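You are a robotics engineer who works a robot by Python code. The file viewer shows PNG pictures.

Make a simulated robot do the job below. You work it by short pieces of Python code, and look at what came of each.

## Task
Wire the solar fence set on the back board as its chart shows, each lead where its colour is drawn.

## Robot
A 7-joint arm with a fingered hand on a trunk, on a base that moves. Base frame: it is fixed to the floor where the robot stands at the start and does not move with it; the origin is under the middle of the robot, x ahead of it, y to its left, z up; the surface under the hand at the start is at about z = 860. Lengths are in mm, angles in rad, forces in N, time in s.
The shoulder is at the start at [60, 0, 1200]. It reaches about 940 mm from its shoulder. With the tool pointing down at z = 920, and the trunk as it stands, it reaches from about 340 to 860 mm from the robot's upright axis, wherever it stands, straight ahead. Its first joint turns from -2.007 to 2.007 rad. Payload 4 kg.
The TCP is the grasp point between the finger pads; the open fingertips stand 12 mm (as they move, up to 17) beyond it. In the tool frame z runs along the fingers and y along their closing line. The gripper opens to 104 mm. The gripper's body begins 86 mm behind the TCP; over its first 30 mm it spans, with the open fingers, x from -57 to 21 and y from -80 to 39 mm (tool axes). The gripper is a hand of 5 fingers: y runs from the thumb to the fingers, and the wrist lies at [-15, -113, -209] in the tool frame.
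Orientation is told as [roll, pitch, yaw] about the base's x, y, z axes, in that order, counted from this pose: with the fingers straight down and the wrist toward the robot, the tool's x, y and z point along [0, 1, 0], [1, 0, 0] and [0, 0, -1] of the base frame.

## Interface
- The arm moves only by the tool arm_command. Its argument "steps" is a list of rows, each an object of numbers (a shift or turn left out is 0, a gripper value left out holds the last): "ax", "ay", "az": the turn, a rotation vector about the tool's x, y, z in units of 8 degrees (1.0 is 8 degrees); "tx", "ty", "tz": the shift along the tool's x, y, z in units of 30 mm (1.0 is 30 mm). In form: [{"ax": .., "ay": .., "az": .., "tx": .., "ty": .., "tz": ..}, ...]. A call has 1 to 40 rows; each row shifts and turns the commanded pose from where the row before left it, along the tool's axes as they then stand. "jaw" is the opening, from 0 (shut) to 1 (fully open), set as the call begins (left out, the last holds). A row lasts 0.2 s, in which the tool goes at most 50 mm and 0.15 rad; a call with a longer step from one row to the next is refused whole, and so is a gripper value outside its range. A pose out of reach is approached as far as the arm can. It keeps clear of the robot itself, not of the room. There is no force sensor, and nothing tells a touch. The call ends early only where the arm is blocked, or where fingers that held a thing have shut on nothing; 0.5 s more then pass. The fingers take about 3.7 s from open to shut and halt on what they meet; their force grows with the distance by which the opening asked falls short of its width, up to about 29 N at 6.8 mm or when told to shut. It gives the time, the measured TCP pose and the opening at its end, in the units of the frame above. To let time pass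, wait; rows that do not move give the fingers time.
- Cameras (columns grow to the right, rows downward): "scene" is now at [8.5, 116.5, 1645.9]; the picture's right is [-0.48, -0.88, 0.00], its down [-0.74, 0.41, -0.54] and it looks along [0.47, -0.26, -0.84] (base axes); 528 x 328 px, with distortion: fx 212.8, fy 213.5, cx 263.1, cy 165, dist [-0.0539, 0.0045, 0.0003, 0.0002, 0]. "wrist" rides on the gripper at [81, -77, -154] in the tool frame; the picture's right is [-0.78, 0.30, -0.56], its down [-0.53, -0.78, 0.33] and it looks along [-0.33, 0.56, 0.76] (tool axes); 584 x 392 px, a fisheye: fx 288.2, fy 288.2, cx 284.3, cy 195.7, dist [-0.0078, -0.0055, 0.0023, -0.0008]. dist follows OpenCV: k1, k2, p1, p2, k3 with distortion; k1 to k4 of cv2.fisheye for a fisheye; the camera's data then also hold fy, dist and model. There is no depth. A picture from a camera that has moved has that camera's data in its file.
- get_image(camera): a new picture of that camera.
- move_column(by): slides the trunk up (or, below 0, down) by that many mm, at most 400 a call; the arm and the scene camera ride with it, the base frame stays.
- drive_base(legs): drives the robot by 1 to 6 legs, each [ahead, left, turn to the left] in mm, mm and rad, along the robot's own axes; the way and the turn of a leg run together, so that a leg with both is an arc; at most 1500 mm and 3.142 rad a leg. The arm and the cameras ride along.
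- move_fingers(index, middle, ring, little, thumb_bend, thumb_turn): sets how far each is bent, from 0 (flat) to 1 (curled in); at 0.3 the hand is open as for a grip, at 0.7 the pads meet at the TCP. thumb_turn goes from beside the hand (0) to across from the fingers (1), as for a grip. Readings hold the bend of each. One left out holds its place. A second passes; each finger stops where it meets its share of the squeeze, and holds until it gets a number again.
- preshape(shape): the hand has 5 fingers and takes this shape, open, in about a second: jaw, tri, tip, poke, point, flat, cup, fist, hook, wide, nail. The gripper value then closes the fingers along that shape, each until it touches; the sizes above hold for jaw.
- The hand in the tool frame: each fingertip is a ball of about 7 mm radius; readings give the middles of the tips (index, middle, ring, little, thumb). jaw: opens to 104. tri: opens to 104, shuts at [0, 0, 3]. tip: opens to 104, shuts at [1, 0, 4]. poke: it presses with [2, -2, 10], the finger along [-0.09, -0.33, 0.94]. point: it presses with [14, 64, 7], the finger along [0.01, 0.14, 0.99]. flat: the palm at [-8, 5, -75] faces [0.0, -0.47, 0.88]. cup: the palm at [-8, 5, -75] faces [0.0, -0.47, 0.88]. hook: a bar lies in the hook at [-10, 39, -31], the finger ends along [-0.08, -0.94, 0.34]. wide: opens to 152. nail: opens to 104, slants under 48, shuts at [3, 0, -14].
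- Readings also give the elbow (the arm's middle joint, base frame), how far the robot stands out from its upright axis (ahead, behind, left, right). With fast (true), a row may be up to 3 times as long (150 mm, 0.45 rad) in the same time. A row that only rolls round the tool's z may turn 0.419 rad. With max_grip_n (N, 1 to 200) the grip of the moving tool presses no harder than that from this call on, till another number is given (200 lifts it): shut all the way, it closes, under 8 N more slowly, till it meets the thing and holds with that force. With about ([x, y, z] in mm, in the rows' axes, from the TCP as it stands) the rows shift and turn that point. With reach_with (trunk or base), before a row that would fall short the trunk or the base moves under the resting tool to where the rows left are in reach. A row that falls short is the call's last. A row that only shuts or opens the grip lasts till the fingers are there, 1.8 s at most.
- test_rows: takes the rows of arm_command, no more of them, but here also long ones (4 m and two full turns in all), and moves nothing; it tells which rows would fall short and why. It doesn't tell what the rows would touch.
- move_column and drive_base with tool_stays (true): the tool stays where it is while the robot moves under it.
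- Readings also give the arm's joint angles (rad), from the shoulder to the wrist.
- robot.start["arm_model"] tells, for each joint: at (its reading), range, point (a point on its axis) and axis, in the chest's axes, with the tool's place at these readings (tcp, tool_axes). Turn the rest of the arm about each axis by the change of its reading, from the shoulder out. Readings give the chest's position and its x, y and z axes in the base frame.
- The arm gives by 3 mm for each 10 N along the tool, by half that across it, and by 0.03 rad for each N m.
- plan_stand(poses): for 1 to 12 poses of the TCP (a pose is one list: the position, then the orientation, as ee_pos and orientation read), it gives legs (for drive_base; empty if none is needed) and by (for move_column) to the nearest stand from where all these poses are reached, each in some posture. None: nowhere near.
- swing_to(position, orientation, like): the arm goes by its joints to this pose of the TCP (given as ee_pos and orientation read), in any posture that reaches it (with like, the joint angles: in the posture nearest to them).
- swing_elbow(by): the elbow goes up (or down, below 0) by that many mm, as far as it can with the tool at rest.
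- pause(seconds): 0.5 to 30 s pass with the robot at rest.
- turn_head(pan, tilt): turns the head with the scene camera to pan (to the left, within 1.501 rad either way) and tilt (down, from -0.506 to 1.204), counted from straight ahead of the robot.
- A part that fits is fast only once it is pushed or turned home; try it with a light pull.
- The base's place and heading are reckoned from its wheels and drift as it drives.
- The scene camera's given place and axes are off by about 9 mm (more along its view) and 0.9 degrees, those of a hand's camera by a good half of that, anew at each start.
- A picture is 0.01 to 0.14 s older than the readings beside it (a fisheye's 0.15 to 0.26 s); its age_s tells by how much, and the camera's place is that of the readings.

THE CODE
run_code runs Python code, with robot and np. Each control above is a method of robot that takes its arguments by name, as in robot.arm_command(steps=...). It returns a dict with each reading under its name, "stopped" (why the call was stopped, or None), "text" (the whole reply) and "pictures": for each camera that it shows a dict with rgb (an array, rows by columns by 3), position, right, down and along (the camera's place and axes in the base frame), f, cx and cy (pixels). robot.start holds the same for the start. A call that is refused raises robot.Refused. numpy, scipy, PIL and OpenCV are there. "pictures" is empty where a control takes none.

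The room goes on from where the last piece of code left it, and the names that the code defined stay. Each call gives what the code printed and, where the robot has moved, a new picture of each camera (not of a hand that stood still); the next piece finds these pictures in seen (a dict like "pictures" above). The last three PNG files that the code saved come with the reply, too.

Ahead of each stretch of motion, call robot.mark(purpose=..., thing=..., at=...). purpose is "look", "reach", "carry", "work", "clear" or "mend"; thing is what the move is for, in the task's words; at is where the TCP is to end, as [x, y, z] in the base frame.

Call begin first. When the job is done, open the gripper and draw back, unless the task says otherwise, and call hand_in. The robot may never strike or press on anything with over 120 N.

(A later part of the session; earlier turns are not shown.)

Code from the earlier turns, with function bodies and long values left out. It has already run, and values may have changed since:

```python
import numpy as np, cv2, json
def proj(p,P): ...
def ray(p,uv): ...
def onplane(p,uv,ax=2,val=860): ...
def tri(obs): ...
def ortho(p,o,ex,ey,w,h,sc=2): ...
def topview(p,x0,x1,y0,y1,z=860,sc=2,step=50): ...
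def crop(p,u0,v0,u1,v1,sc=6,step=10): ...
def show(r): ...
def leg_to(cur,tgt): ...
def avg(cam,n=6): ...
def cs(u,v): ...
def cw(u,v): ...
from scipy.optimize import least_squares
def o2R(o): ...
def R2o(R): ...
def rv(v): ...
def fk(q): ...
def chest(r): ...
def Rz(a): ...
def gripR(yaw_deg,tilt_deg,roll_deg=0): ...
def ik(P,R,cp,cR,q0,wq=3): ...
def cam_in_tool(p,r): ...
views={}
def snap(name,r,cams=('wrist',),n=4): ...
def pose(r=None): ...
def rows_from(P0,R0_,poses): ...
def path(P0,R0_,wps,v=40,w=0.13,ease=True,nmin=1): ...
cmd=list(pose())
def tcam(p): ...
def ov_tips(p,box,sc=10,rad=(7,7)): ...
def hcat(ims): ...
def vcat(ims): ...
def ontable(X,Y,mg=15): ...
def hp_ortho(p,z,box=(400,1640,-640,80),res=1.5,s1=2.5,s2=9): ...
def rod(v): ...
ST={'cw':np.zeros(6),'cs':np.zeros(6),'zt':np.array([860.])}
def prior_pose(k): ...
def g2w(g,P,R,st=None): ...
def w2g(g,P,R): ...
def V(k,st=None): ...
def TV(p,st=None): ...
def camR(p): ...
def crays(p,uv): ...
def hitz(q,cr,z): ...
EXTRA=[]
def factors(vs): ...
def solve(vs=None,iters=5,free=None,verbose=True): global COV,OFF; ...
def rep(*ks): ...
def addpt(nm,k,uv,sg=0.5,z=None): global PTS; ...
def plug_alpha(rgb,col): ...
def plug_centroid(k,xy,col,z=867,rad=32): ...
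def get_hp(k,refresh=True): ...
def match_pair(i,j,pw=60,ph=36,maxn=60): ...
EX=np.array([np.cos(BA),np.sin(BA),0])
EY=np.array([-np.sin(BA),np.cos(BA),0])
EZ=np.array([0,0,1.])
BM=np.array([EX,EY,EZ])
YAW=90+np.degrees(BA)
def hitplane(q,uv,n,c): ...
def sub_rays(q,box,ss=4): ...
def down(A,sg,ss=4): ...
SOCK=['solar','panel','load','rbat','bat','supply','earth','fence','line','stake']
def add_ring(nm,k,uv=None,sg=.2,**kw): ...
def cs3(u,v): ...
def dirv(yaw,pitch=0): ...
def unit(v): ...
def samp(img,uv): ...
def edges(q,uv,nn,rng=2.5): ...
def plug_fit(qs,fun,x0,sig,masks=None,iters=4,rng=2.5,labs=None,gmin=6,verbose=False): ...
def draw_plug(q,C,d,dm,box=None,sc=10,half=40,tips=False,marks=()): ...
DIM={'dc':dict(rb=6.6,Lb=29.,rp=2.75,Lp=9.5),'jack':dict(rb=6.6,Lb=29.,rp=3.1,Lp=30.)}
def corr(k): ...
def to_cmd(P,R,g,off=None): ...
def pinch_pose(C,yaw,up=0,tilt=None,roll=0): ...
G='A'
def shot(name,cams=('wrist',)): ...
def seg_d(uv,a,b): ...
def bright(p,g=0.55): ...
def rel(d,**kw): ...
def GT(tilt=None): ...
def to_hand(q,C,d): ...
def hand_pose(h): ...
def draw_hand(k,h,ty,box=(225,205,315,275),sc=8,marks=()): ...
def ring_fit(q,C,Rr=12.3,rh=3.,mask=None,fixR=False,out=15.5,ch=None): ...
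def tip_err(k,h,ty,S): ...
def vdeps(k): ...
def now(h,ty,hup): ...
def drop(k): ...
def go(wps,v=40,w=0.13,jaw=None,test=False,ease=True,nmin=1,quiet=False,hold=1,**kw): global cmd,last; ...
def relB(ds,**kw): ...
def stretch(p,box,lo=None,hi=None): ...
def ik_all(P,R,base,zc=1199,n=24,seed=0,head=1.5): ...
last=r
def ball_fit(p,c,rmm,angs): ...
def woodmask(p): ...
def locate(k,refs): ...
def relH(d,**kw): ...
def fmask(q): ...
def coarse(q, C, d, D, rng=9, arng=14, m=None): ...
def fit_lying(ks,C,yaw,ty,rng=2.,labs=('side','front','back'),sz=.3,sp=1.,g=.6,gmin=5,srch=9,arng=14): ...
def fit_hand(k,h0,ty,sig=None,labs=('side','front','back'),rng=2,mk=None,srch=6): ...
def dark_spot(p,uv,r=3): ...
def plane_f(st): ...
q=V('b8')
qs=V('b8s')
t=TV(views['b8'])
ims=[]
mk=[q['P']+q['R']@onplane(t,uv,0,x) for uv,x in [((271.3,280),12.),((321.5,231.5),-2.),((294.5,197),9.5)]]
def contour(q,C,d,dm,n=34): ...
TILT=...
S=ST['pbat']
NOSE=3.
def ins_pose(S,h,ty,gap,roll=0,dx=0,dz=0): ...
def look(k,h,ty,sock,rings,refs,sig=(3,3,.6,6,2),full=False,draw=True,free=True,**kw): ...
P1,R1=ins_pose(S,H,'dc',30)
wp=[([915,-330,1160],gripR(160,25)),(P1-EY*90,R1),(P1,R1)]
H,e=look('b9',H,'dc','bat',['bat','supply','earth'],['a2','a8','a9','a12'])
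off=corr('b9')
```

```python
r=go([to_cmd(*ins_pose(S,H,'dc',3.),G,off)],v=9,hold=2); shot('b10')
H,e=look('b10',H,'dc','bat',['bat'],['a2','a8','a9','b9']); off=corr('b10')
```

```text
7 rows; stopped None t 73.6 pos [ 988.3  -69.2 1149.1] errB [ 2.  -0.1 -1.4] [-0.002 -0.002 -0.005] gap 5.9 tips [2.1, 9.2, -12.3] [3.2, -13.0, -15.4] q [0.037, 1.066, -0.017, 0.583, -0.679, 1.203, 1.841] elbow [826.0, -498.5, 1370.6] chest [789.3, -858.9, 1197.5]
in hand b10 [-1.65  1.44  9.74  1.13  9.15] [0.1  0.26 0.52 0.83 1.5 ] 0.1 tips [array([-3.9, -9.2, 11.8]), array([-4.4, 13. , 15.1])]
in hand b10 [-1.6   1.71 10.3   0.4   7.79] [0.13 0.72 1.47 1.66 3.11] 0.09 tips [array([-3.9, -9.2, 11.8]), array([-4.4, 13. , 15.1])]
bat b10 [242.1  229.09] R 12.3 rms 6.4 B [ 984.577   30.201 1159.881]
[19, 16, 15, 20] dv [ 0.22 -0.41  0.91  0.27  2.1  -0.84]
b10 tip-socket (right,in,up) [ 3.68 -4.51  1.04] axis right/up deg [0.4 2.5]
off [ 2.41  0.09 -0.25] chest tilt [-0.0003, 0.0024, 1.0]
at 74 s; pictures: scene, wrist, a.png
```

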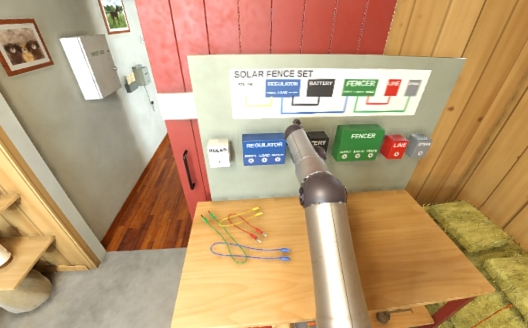

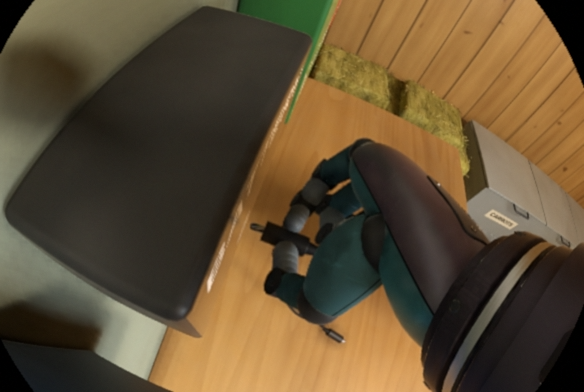

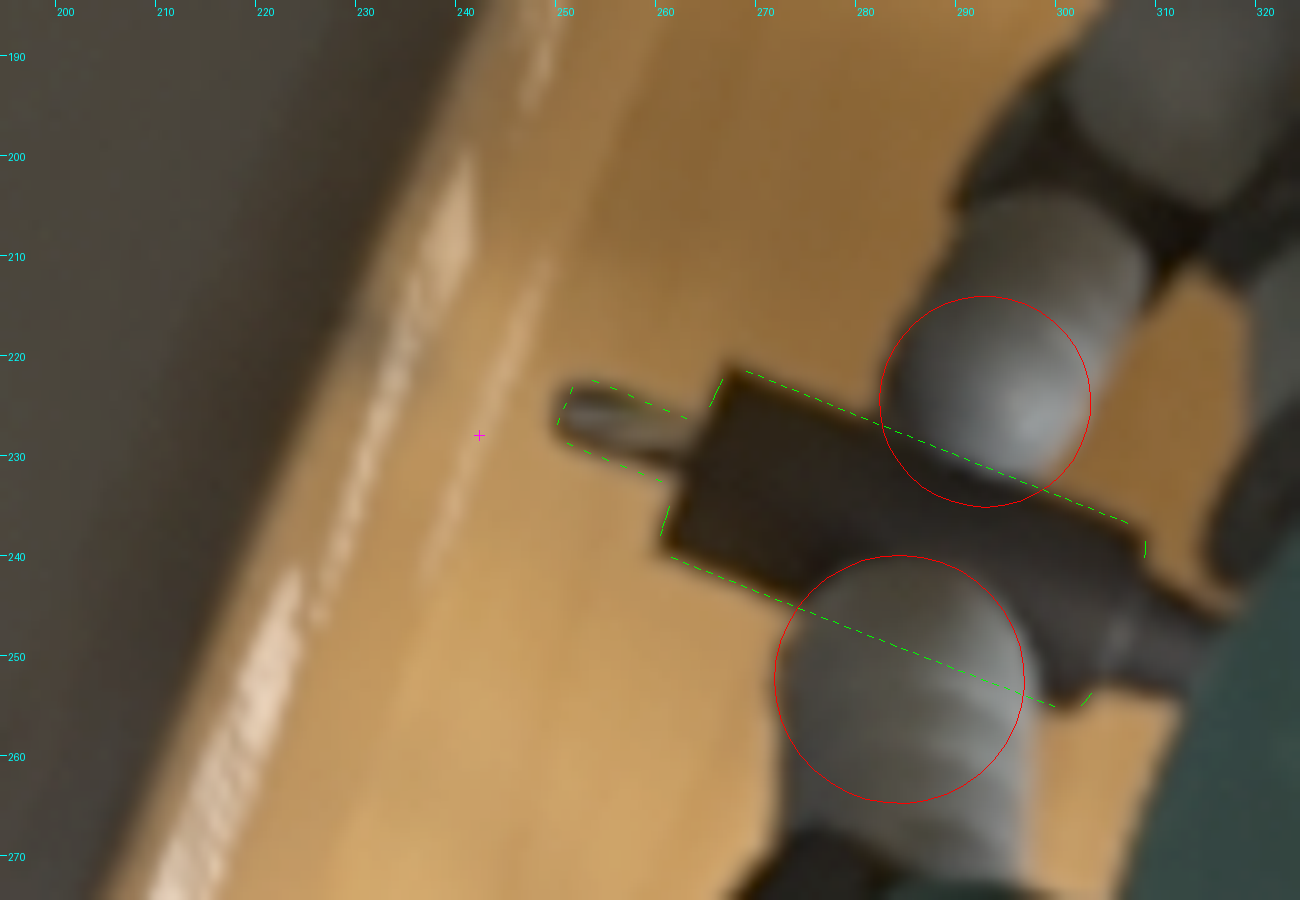

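```python
def ring_fit(q,C,Rr=12.3,rh=3.,mask=None,fixR=False,out=15.5,ch=None):
    t=np.linspace(0,2*np.pi,24); uv=proj(q,C+(out+3)*(np.cos(t)[:,None]*EX+np.sin(t)[:,None]*EZ)); h,w=q['rgb'].shape[:2]
    box=(max(0,int(uv[:,0].min()-4)),max(0,int(uv[:,1].min()-4)),min(w,int(uv[:,0].max()+5)),min(h,int(uv[:,1].max()+5)))
    v=sub_rays(q,box); I=q['rgb'][box[1]:box[3],box[0]:box[2]].astype(float); I=I.min(2) if ch is None else I[...,ch]
    rs=lambda A:cv2.resize(A,None,fx=.25,fy=.25,interpolation=cv2.INTER_AREA); U,W_=np.meshgrid(np.arange(box[0],box[2]),np.arange(box[1],box[3])); al=(U-U.mean())/15; bl=(W_-W_.mean())/15
    los=unit(C-q['position']); e1=unit(np.cross(los,EY+1e-3*EZ)); e2=np.cross(los,e1); vy=np.maximum(v@EY,1e-4); vx=v@EX/vy; vz=v@EZ/vy
    def parts(x):
        o=q['position']-(C+x[0]*e1+x[1]*e2); a=o@EX-vx*(o@EY); b=o@EZ-vz*(o@EY); ga=np.gradient(a);gb=np.gradient(b)
        rr=np.hypot(a,b)+1e-9; g=np.hypot(*[(a*ga[i]+b*gb[i])/rr for i in(0,1)])+1e-9; R_=Rr if fixR else x[2]; g=np.minimum(g,6)
        return down(np.clip((R_-rr)/g+.5,0,1),.55),down(np.clip((rh-rr)/g+.5,0,1),.55),rr
    x=np.array([0,0,Rr]); fish=q['model']=='fisheye'
    for it in range(2):
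        pp=parts(x); m=(rs(np.minimum(pp[2],99))<out)
        if fish: m|=cv2.dilate((pp[0]>.2).astype(np.uint8),np.ones((3,3),np.uint8),iterations=1 if abs(los@EY)>.08 else 2)>0
        if mask is not None: m&=mask(np.stack([U.ravel(),W_.ravel()],1).astype(float)).reshape(U.shape)
        big=m.sum()>150
        def f(x):
            A,B,_=parts(x); D=[np.ones(m.sum()),A[m],B[m]]
            if big: D+=[al[m],bl[m],(A*al)[m],(A*bl)[m]]
            D=np.stack(D,1); c=np.linalg.lstsq(D,I[m],rcond=None)[0]; return np.r_[D@c-I[m],(x[2]-Rr)*.1]
        so=least_squares(f,x,x_scale=1,loss='soft_l1',f_scale=10,jac=lambda x:np.array([(f(x+e*.02)-f(x-e*.02))/.04 for e in np.eye(3)]).T,max_nfev=25); x=so.x
    Cn=C+x[0]*e1+x[1]*e2
    return proj(q,Cn),x[2]/np.linalg.norm(Cn-q['position']),Cn,so.fun.std()
drop('b10')
H,e=look('b10',H,'dc','bat',['bat'],['a2','a8','a9','b9'],free=False,draw=False); off=corr('b10')
r=relB([[-e[0],-e[1]-2.5,-e[2]]],v=3,hold=2); shot('b11')
H,e=look('b11',H,'dc','bat',[],['a2','a8','b10','b9'],free=False); off=corr('b11')
```

```text
in hand b10 [-1.64  1.47  9.8   1.08  9.04] [0.1  0.26 0.51 0.82 1.48] 0.1 tips [array([-3.9, -9.2, 11.8]), array([-4.4, 13. , 15.1])]
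bat b10 [242.1  229.07] R 12.3 rms 5.0 B [ 984.806   30.23  1159.393]
[19, 16, 15, 20] dv [ 0.22 -0.41  0.91  0.27  2.1  -0.84]
b10 tip-socket (right,in,up) [ 3.67 -4.5   1.06] axis right/up deg [0.5 2.4]
off [ 2.41  0.09 -0.25] chest tilt [-0.0003, 0.0024, 1.0]
5 rows; stopped None t 74.7 pos [ 982.8  -66.6 1150. ] errB [-0.   0.1  0.6] [-0.    -0.005 -0.005] gap 5.9 tips [2.1, 9.2, -12.3] [3.2, -13.0, -15.4] q [0.028, 1.073, -0.019, 0.571, -0.679, 1.21, 1.845] elbow [824.1, -493.1, 1366.3] chest [789.3, -859.0, 1197.5]
in hand b11 [-1.64  1.52  9.88  0.92  8.83] [0.1  0.26 0.52 0.82 1.47] 0.1 tips [array([-3.9, -9.2, 11.8]), array([-4.4, 13. , 15.1])]
[20, 17, 22, 19] dv [ 0.95 -0.26 -0.74  0.31  0.88 -0.19]
b11 tip-socket (right,in,up) [-1.64 -1.99 -0.23] axis right/up deg [0.6 2.2]
off [ 0.78  0.59 -0.51] chest tilt [-0.0003, 0.0024, 1.0]
at 75 s; pictures: scene, wrist, a.png
```

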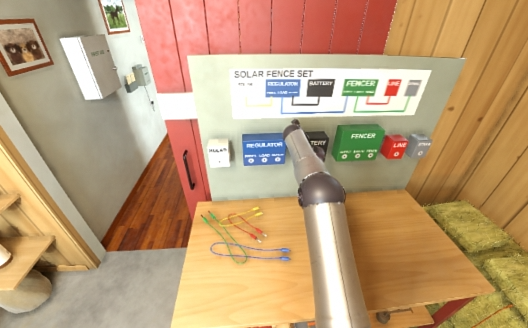

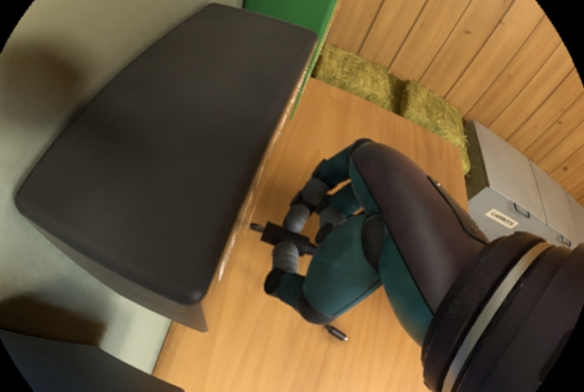

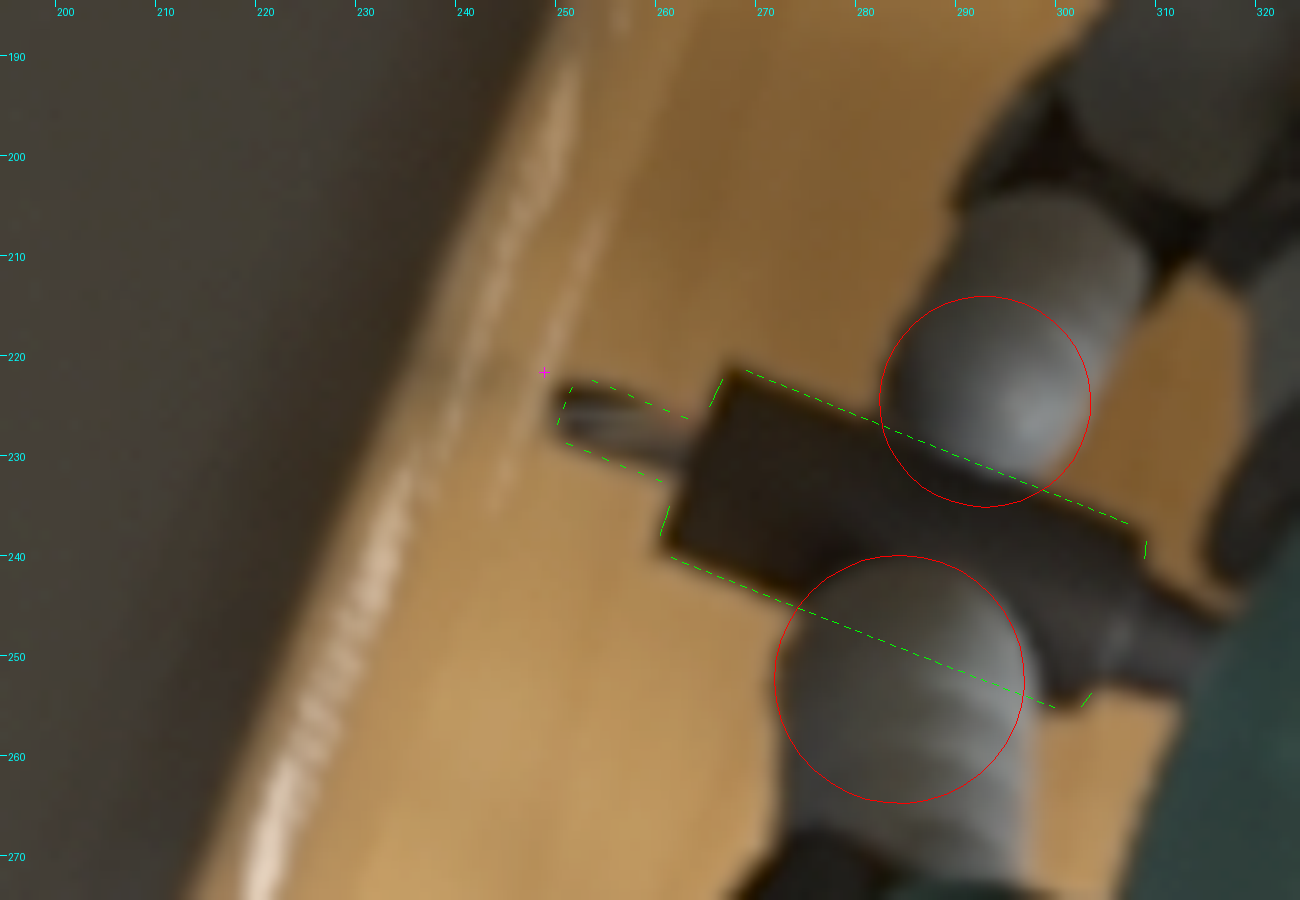

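```python
r=relB([[1.0,1.0,0.2]],nmin=2,hold=2); shot('b12')
H,e=look('b12',H,'dc','bat',[],['a2','a8','b10','b9'],free=False); off=corr('b12')
```

```text
4 rows; stopped None t 75.6 pos [ 983.5  -65.9 1148.3] errB [-0.4 -0.1 -1.3] [-0.    -0.003 -0.005] gap 5.9 tips [2.1, 9.2, -12.3] [3.2, -13.0, -15.4] q [0.03, 1.079, -0.019, 0.565, -0.679, 1.21, 1.843] elbow [823.0, -494.7, 1368.2] chest [789.3, -859.1, 1197.5]
in hand b12 [-1.52  1.59 10.09 -0.23  9.42] [0.09 0.27 0.54 0.82 1.49] 0.1 tips [array([-3.9, -9.2, 11.8]), array([-4.4, 13. , 15.1])]
[20, 18, 22, 19] dv [ 0.85  0.42  0.72 -0.86  0.79 -0.09]
b12 tip-socket (right,in,up) [ 0.08 -0.96  0.07] axis right/up deg [1.8 2.8]
off [ 1.09  0.51 -0.84] chest tilt [-0.0003, 0.0023, 1.0]
at 76 s; pictures: scene, wrist, a.png
```

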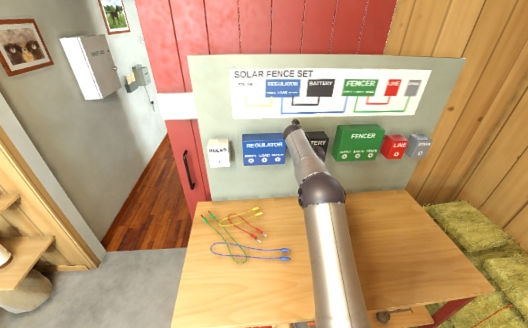

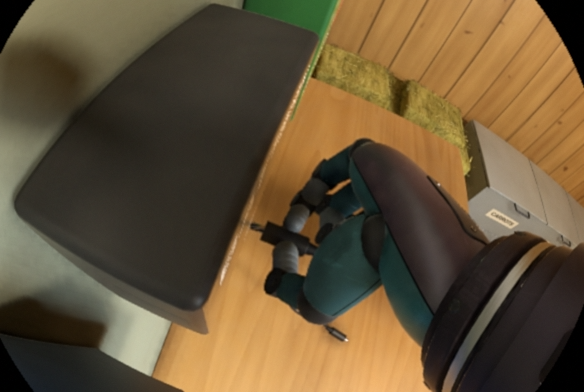

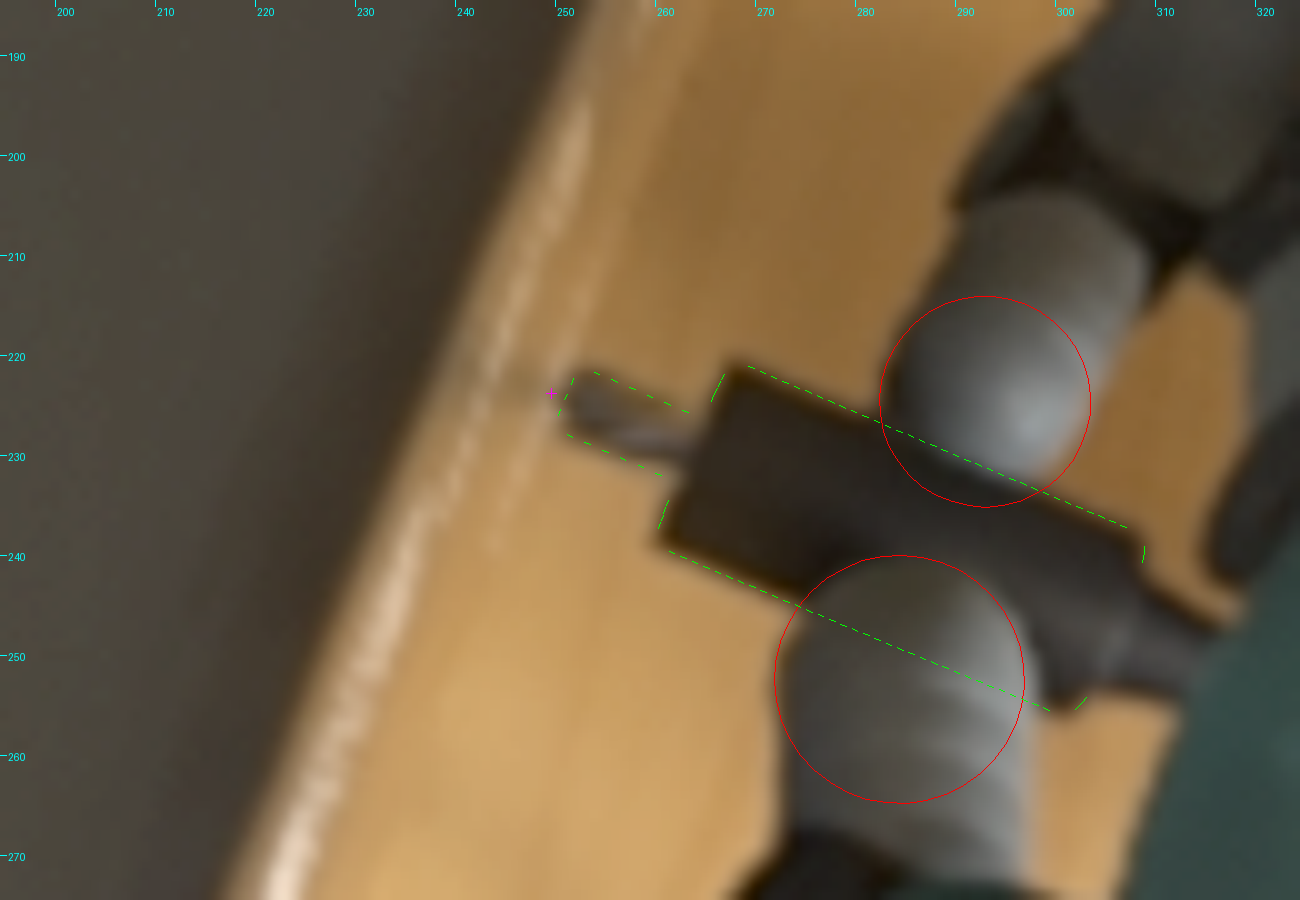

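```python
robot.mark(purpose="work",thing="black plug into the BATTERY socket",at=(cmd[0]+EY*11).tolist())
r=relB([[0,2.5,0]],nmin=3,ease=False,hold=2); shot('b13')
H,e=look('b13',H,'dc','bat',[],['a2','a8','b10','b9']); off=corr('b13')
```

```text
5 rows; stopped None t 77.3 pos [ 984.3  -63.8 1148.3] errB [ 0.3 -0.5 -1.3] [-0.001 -0.005 -0.005] gap 5.4 tips [2.7, 8.5, -12.5] [3.2, -13.0, -15.4] q [0.031, 1.089, -0.017, 0.545, -0.677, 1.216, 1.834] elbow [823.1, -491.0, 1360.9] chest [789.0, -859.4, 1197.5]
in hand b13 [-1.6   1.62 10.22 -1.3   9.19] [0.1  0.27 0.54 0.82 1.46] 0.17 tips [array([-3.5, -8.5, 12.3]), array([-4.4, 13. , 15.1])]
in hand b13 [-1.59  2.09 11.17 -3.13  5.79] [0.23 0.45 0.94 1.79 3.72] 0.16 tips [array([-3.5, -8.5, 12.3]), array([-4.4, 13. , 15.1])]
[19, 16, 22, 18] dv [ 0.58  0.7  -0.15  0.7   0.64  1.09]
b13 tip-socket (right,in,up) [ 0.18  0.93 -0.06] axis right/up deg [2.7 2.6]
off [ 0.83 -0.03 -1.02] chest tilt [-0.0005, 0.0021, 1.0]
at 77 s; pictures: scene, wrist, a.png
```

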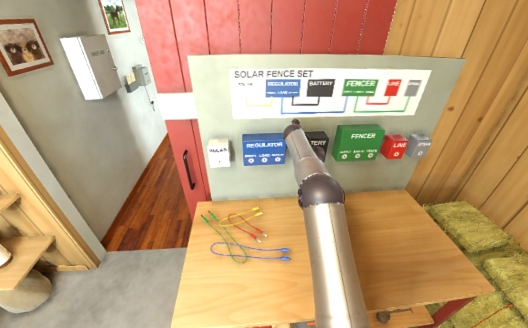

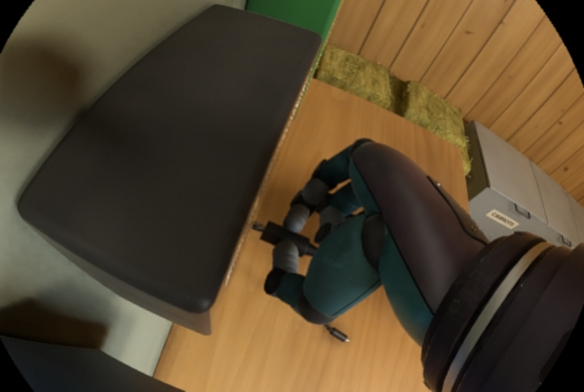

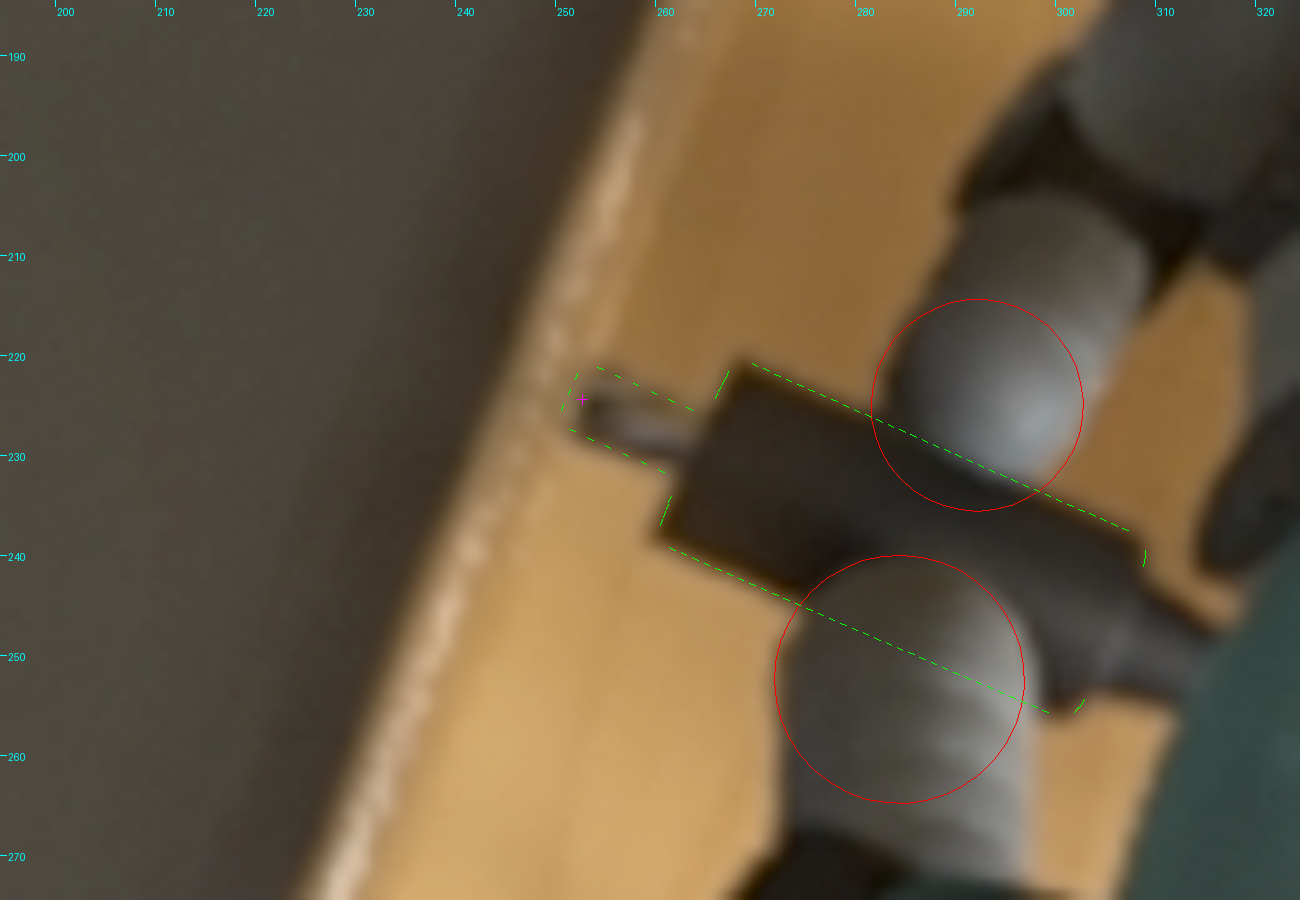

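```python
r=relB([[0.3,3.0,0]],nmin=3,ease=False,hold=2); shot('b14')
H,e=look('b14',H,'dc','bat',[],['a2','a8','b10','b9']); off=corr('b14')
```

```text
5 rows; stopped None t 78.4 pos [ 984.8  -62.1 1149.4] errB [ 0.3 -1.8 -0.2] [-0.    -0.002 -0.006] gap 5.4 tips [2.7, 8.5, -12.5] [3.2, -13.0, -15.4] q [0.031, 1.108, -0.017, 0.508, -0.674, 1.232, 1.824] elbow [823.5, -491.1, 1354.3] chest [788.2, -858.8, 1198.0]
in hand b14 [-1.53  1.66 10.31 -1.55  9.43] [0.09 0.26 0.52 0.79 1.43] 0.13 tips [array([-3.5, -8.5, 12.3]), array([-4.4, 13. , 15.1])]
in hand b14 [-1.51  1.81 10.61 -1.87  8.85] [0.12 0.73 1.49 1.71 3.18] 0.13 tips [array([-3.5, -8.5, 12.3]), array([-4.4, 13. , 15.1])]
[18, 16, 19, 18] dv [-0.61  0.15 -0.86 -1.34 -0.38 -0.5 ]
b14 tip-socket (right,in,up) [-0.05  2.75 -0.11] axis right/up deg [3.1 2.8]
off [ 0.2  -1.3  -1.21] chest tilt [-0.0005, 0.0015, 1.0]
at 78 s; pictures: scene, wrist, a.png
```

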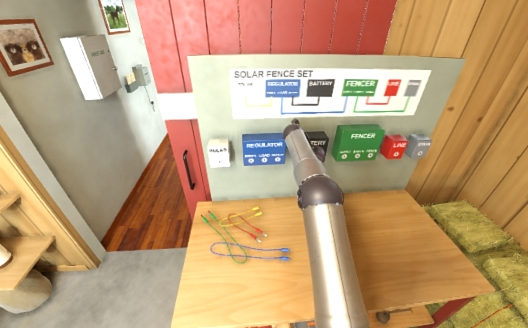

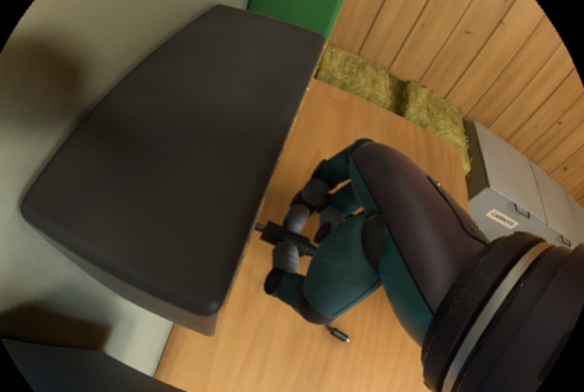

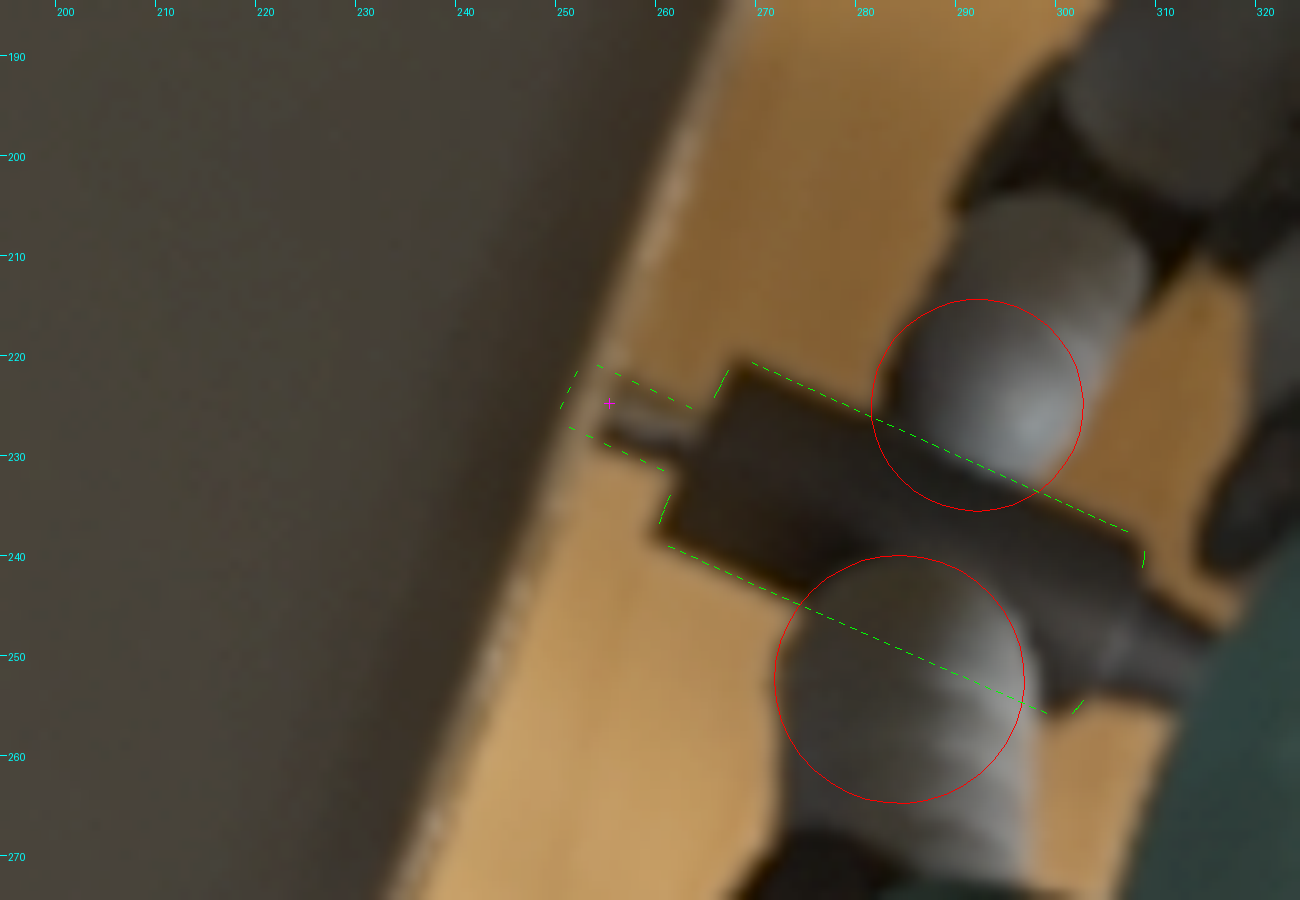

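```python
r=relB([[0.2,2.5,0]],nmin=3,ease=False,hold=2); shot('b15')
H,e=look('b15',H,'dc','bat',[],['a2','a8','b10','b9']); off=corr('b15')
```

```text
5 rows; stopped None t 79.7 pos [ 985.5  -60.4 1148.9] errB [ 0.7 -2.5 -0.7] [-0.002 -0.003 -0.006] gap 5.4 tips [2.7, 8.5, -12.5] [2.4, -12.7, -15.0] q [0.031, 1.124, -0.016, 0.476, -0.672, 1.246, 1.815] elbow [824.8, -485.1, 1349.5] chest [788.4, -859.1, 1198.0]
in hand b15 [-2.27  1.68 10.58  0.58 10.01] [0.12 0.29 0.57 0.96 1.72] 0.15 tips [array([-3.5, -8.5, 12.3]), array([-4.9, 12.7, 14.4])]
in hand b15 [-2.27  1.95 11.15  0.33  9.63] [0.18 0.79 1.6  2.35 4.36] 0.13 tips [array([-3.5, -8.5, 12.3]), array([-4.9, 12.7, 14.4])]
[16, 14, 18, 18] dv [ 0.49  0.69 -0.69 -1.12  0.52  0.12]
b15 tip-socket (right,in,up) [-0.08  4.56  0.56] axis right/up deg [1.  3.3]
off [ 0.86 -1.32 -1.1 ] chest tilt [-0.0004, 0.0012, 1.0]
at 80 s; pictures: scene, wrist, a.png
```

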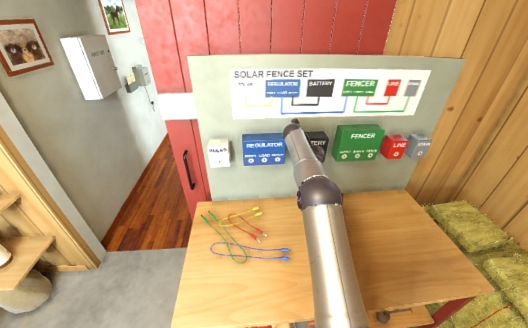

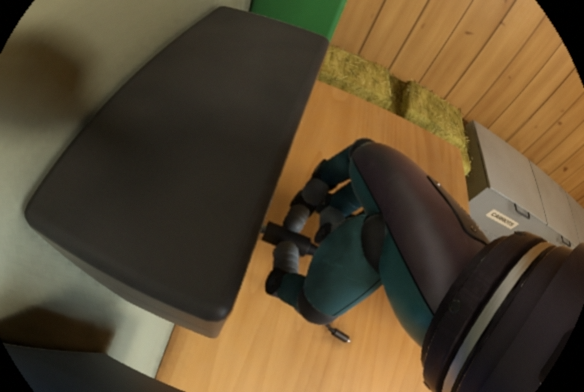

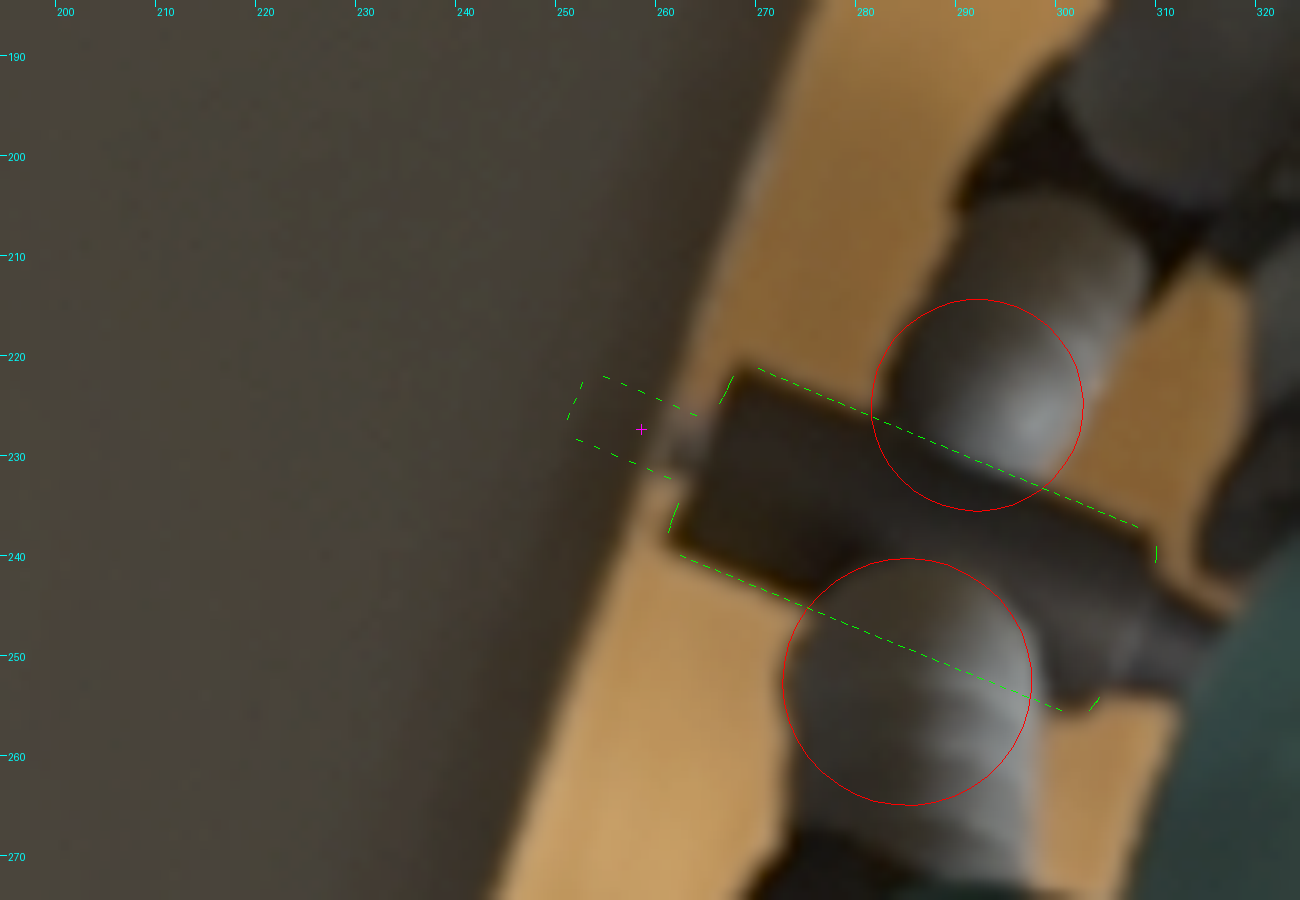

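```python
r=relB([[0.1,2.5,0]],nmin=3,ease=False,hold=2); shot('b16')
H,e=look('b16',H,'dc','bat',[],['a2','a8','b10','b9'],mk=lambda uv,lab,sa:sa<7,srch=0,rng=3,free=False); off=corr('b16')
```

```text
5 rows; stopped None t 81.1 pos [ 986.   -56.5 1147.9] errB [ 0.8 -1.1 -1.7] [-0.    -0.004 -0.006] gap 5.1 tips [2.7, 8.5, -12.5] [2.4, -12.7, -15.0] q [0.031, 1.145, -0.014, 0.436, -0.67, 1.26, 1.803] elbow [825.2, -482.7, 1344.3] chest [788.3, -859.1, 1198.0]
in hand b16 [-2.54  1.77 10.63  0.2  10.  ] [0.17 0.31 0.59 1.19 1.95] 0.07 tips [array([-3.5, -8.5, 12.3]), array([-4.9, 12.7, 14.4])]
[16, 14, 19, 16] dv [ 0.28 -0.72  0.71 -1.02 -0.12 -0.61]
b16 tip-socket (right,in,up) [0.05 7.13 0.81] axis right/up deg [1.3 3.3]
off [ 0.86 -0.96 -0.97] chest tilt [-0.0004, 0.0012, 1.0]
at 81 s; pictures: scene, wrist, a.png
```

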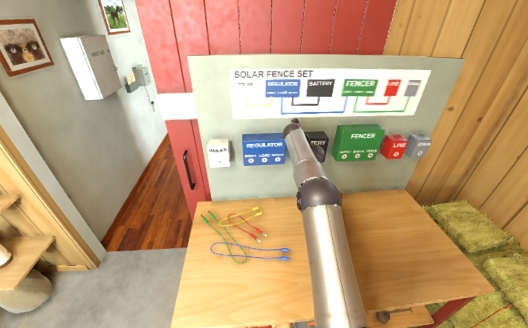

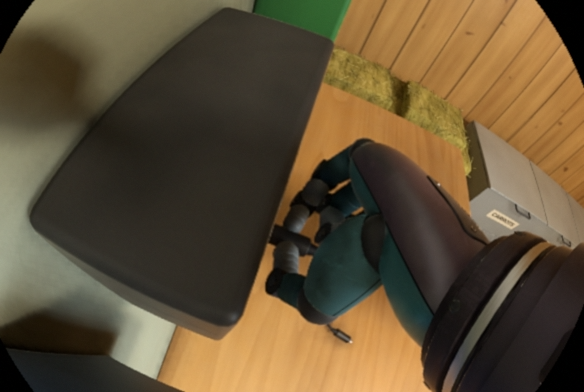

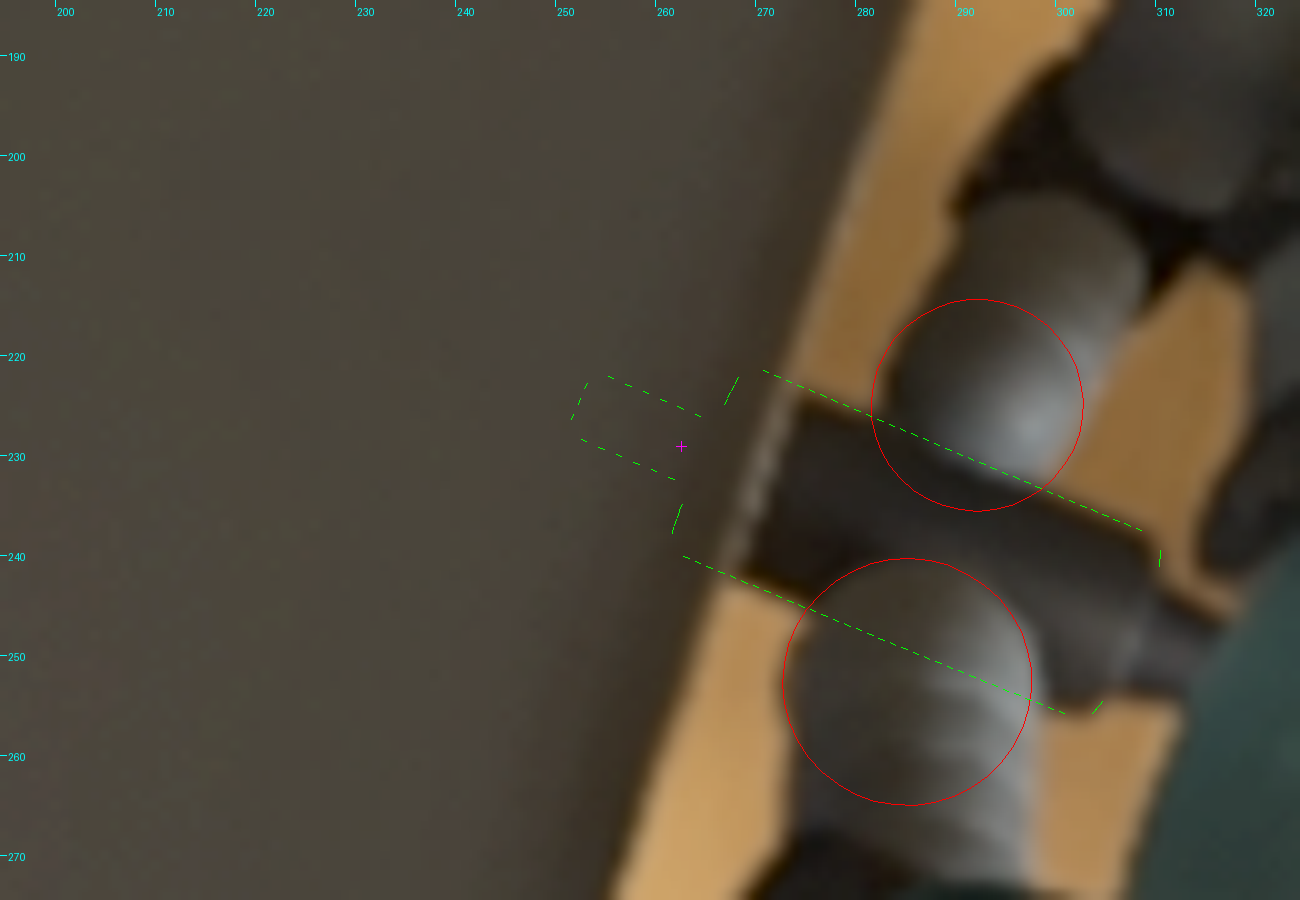

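```python
r=relB([[0.,2.8,0]],nmin=3,ease=False,hold=2); shot('b17')
H,e=look('b17',H,'dc','bat',[],['a2','a8','b10','b9'],mk=lambda uv,lab,sa:sa<0,srch=0,rng=3,free=False,sig=(3,2,.5,3,1)); off=corr('b17')
```

```text
5 rows; stopped None t 82.2 pos [ 986.   -56.3 1148.8] errB [ 0.8 -3.7 -0.8] [-0.002 -0.003 -0.008] gap 5.1 tips [2.7, 8.5, -12.5] [2.4, -12.7, -15.0] q [0.033, 1.159, -0.014, 0.412, -0.668, 1.271, 1.796] elbow [827.2, -478.9, 1339.9] chest [787.3, -861.2, 1199.2]
in hand b17 [-2.51  1.85 10.62  1.09  9.96] [0.23 0.45 0.49 2.05 0.99] 0.11 tips [array([-3.5, -8.5, 12.3]), array([-4.9, 12.7, 14.4])]
[16, 13, 17, 14] dv [ 0.23 -0.02 -0.17  0.46  0.33  0.83]
b17 tip-socket (right,in,up) [-0.76  8.13  1.31] axis right/up deg [0.5 3.3]
off [ 0.48 -2.8  -0.43] chest tilt [-0.0006, 0.0006, 1.0]
at 82 s; pictures: scene, wrist, a.png
```

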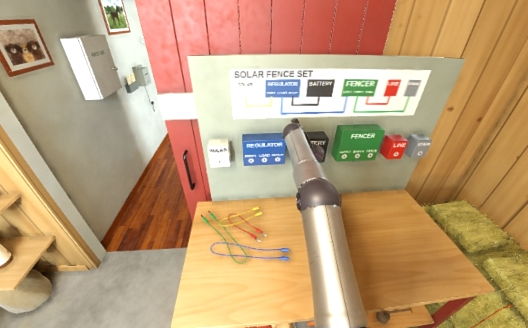

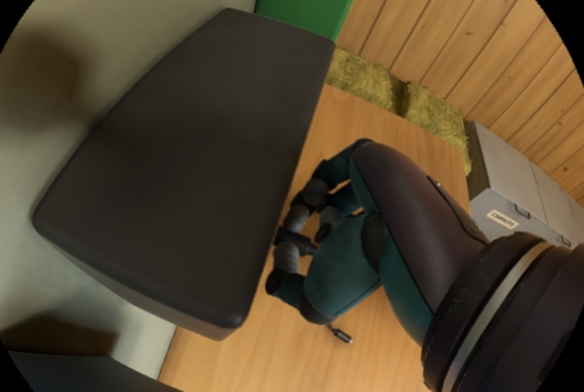

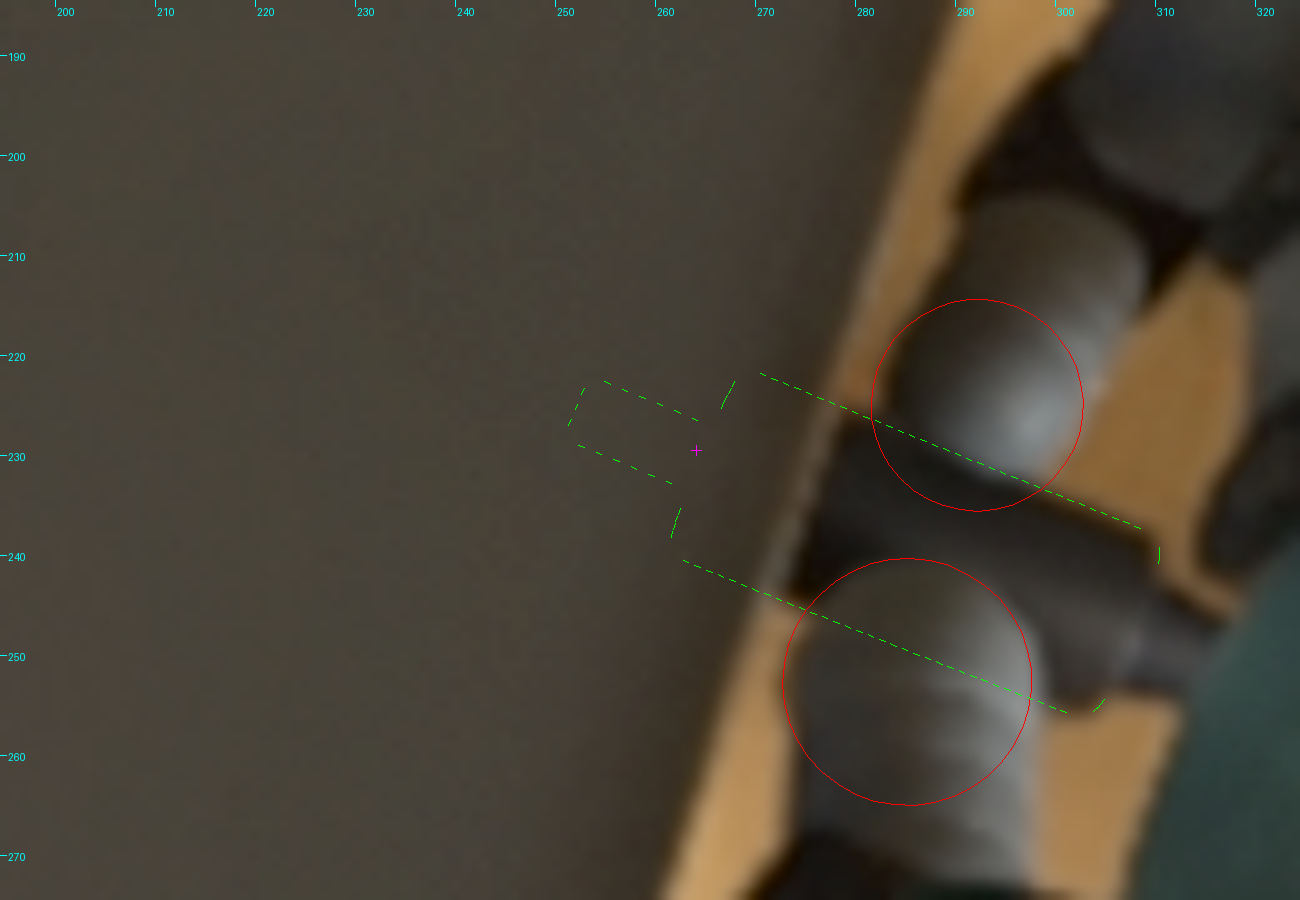

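```python
r=relB([[0.,2.0,0]],nmin=2,ease=False,hold=2); shot('b18')
H,e=look('b18',H,'dc','bat',[],['a2','a8','b10','b17'],mk=lambda uv,lab,sa:sa<0,srch=0,rng=3,free=False,sig=(3,2,.5,3,1)); off=corr('b18')
```

```text
4 rows; stopped None t 83.2 pos [ 986.3  -55.1 1150.6] errB [ 1.  -4.5  1. ] [-0.002 -0.003 -0.008] gap 5.0 tips [3.5, 9.2, -13.6] [0.8, -12.2, -15.4] q [0.033, 1.171, -0.012, 0.389, -0.667, 1.279, 1.787] elbow [826.9, -477.6, 1332.4] chest [786.3, -861.5, 1198.1]
in hand b18 [-3.29  1.57 10.63  1.72  9.94] [0.2  0.39 0.49 1.81 0.99] 0.07 tips [array([-3.3, -9.2, 13.7]), array([-6.5, 12.2, 14. ])]
[16, 13, 17, 17] dv [ 0.02 -0.07 -0.14  1.26  0.11  0.27]
b18 tip-socket (right,in,up) [-0.13  8.16  2.22] axis right/up deg [-0.1  3.3]
off [ 1.09 -4.    0.37] chest tilt [-0.0007, 0.0, 1.0]
at 83 s; pictures: scene, wrist, a.png
```

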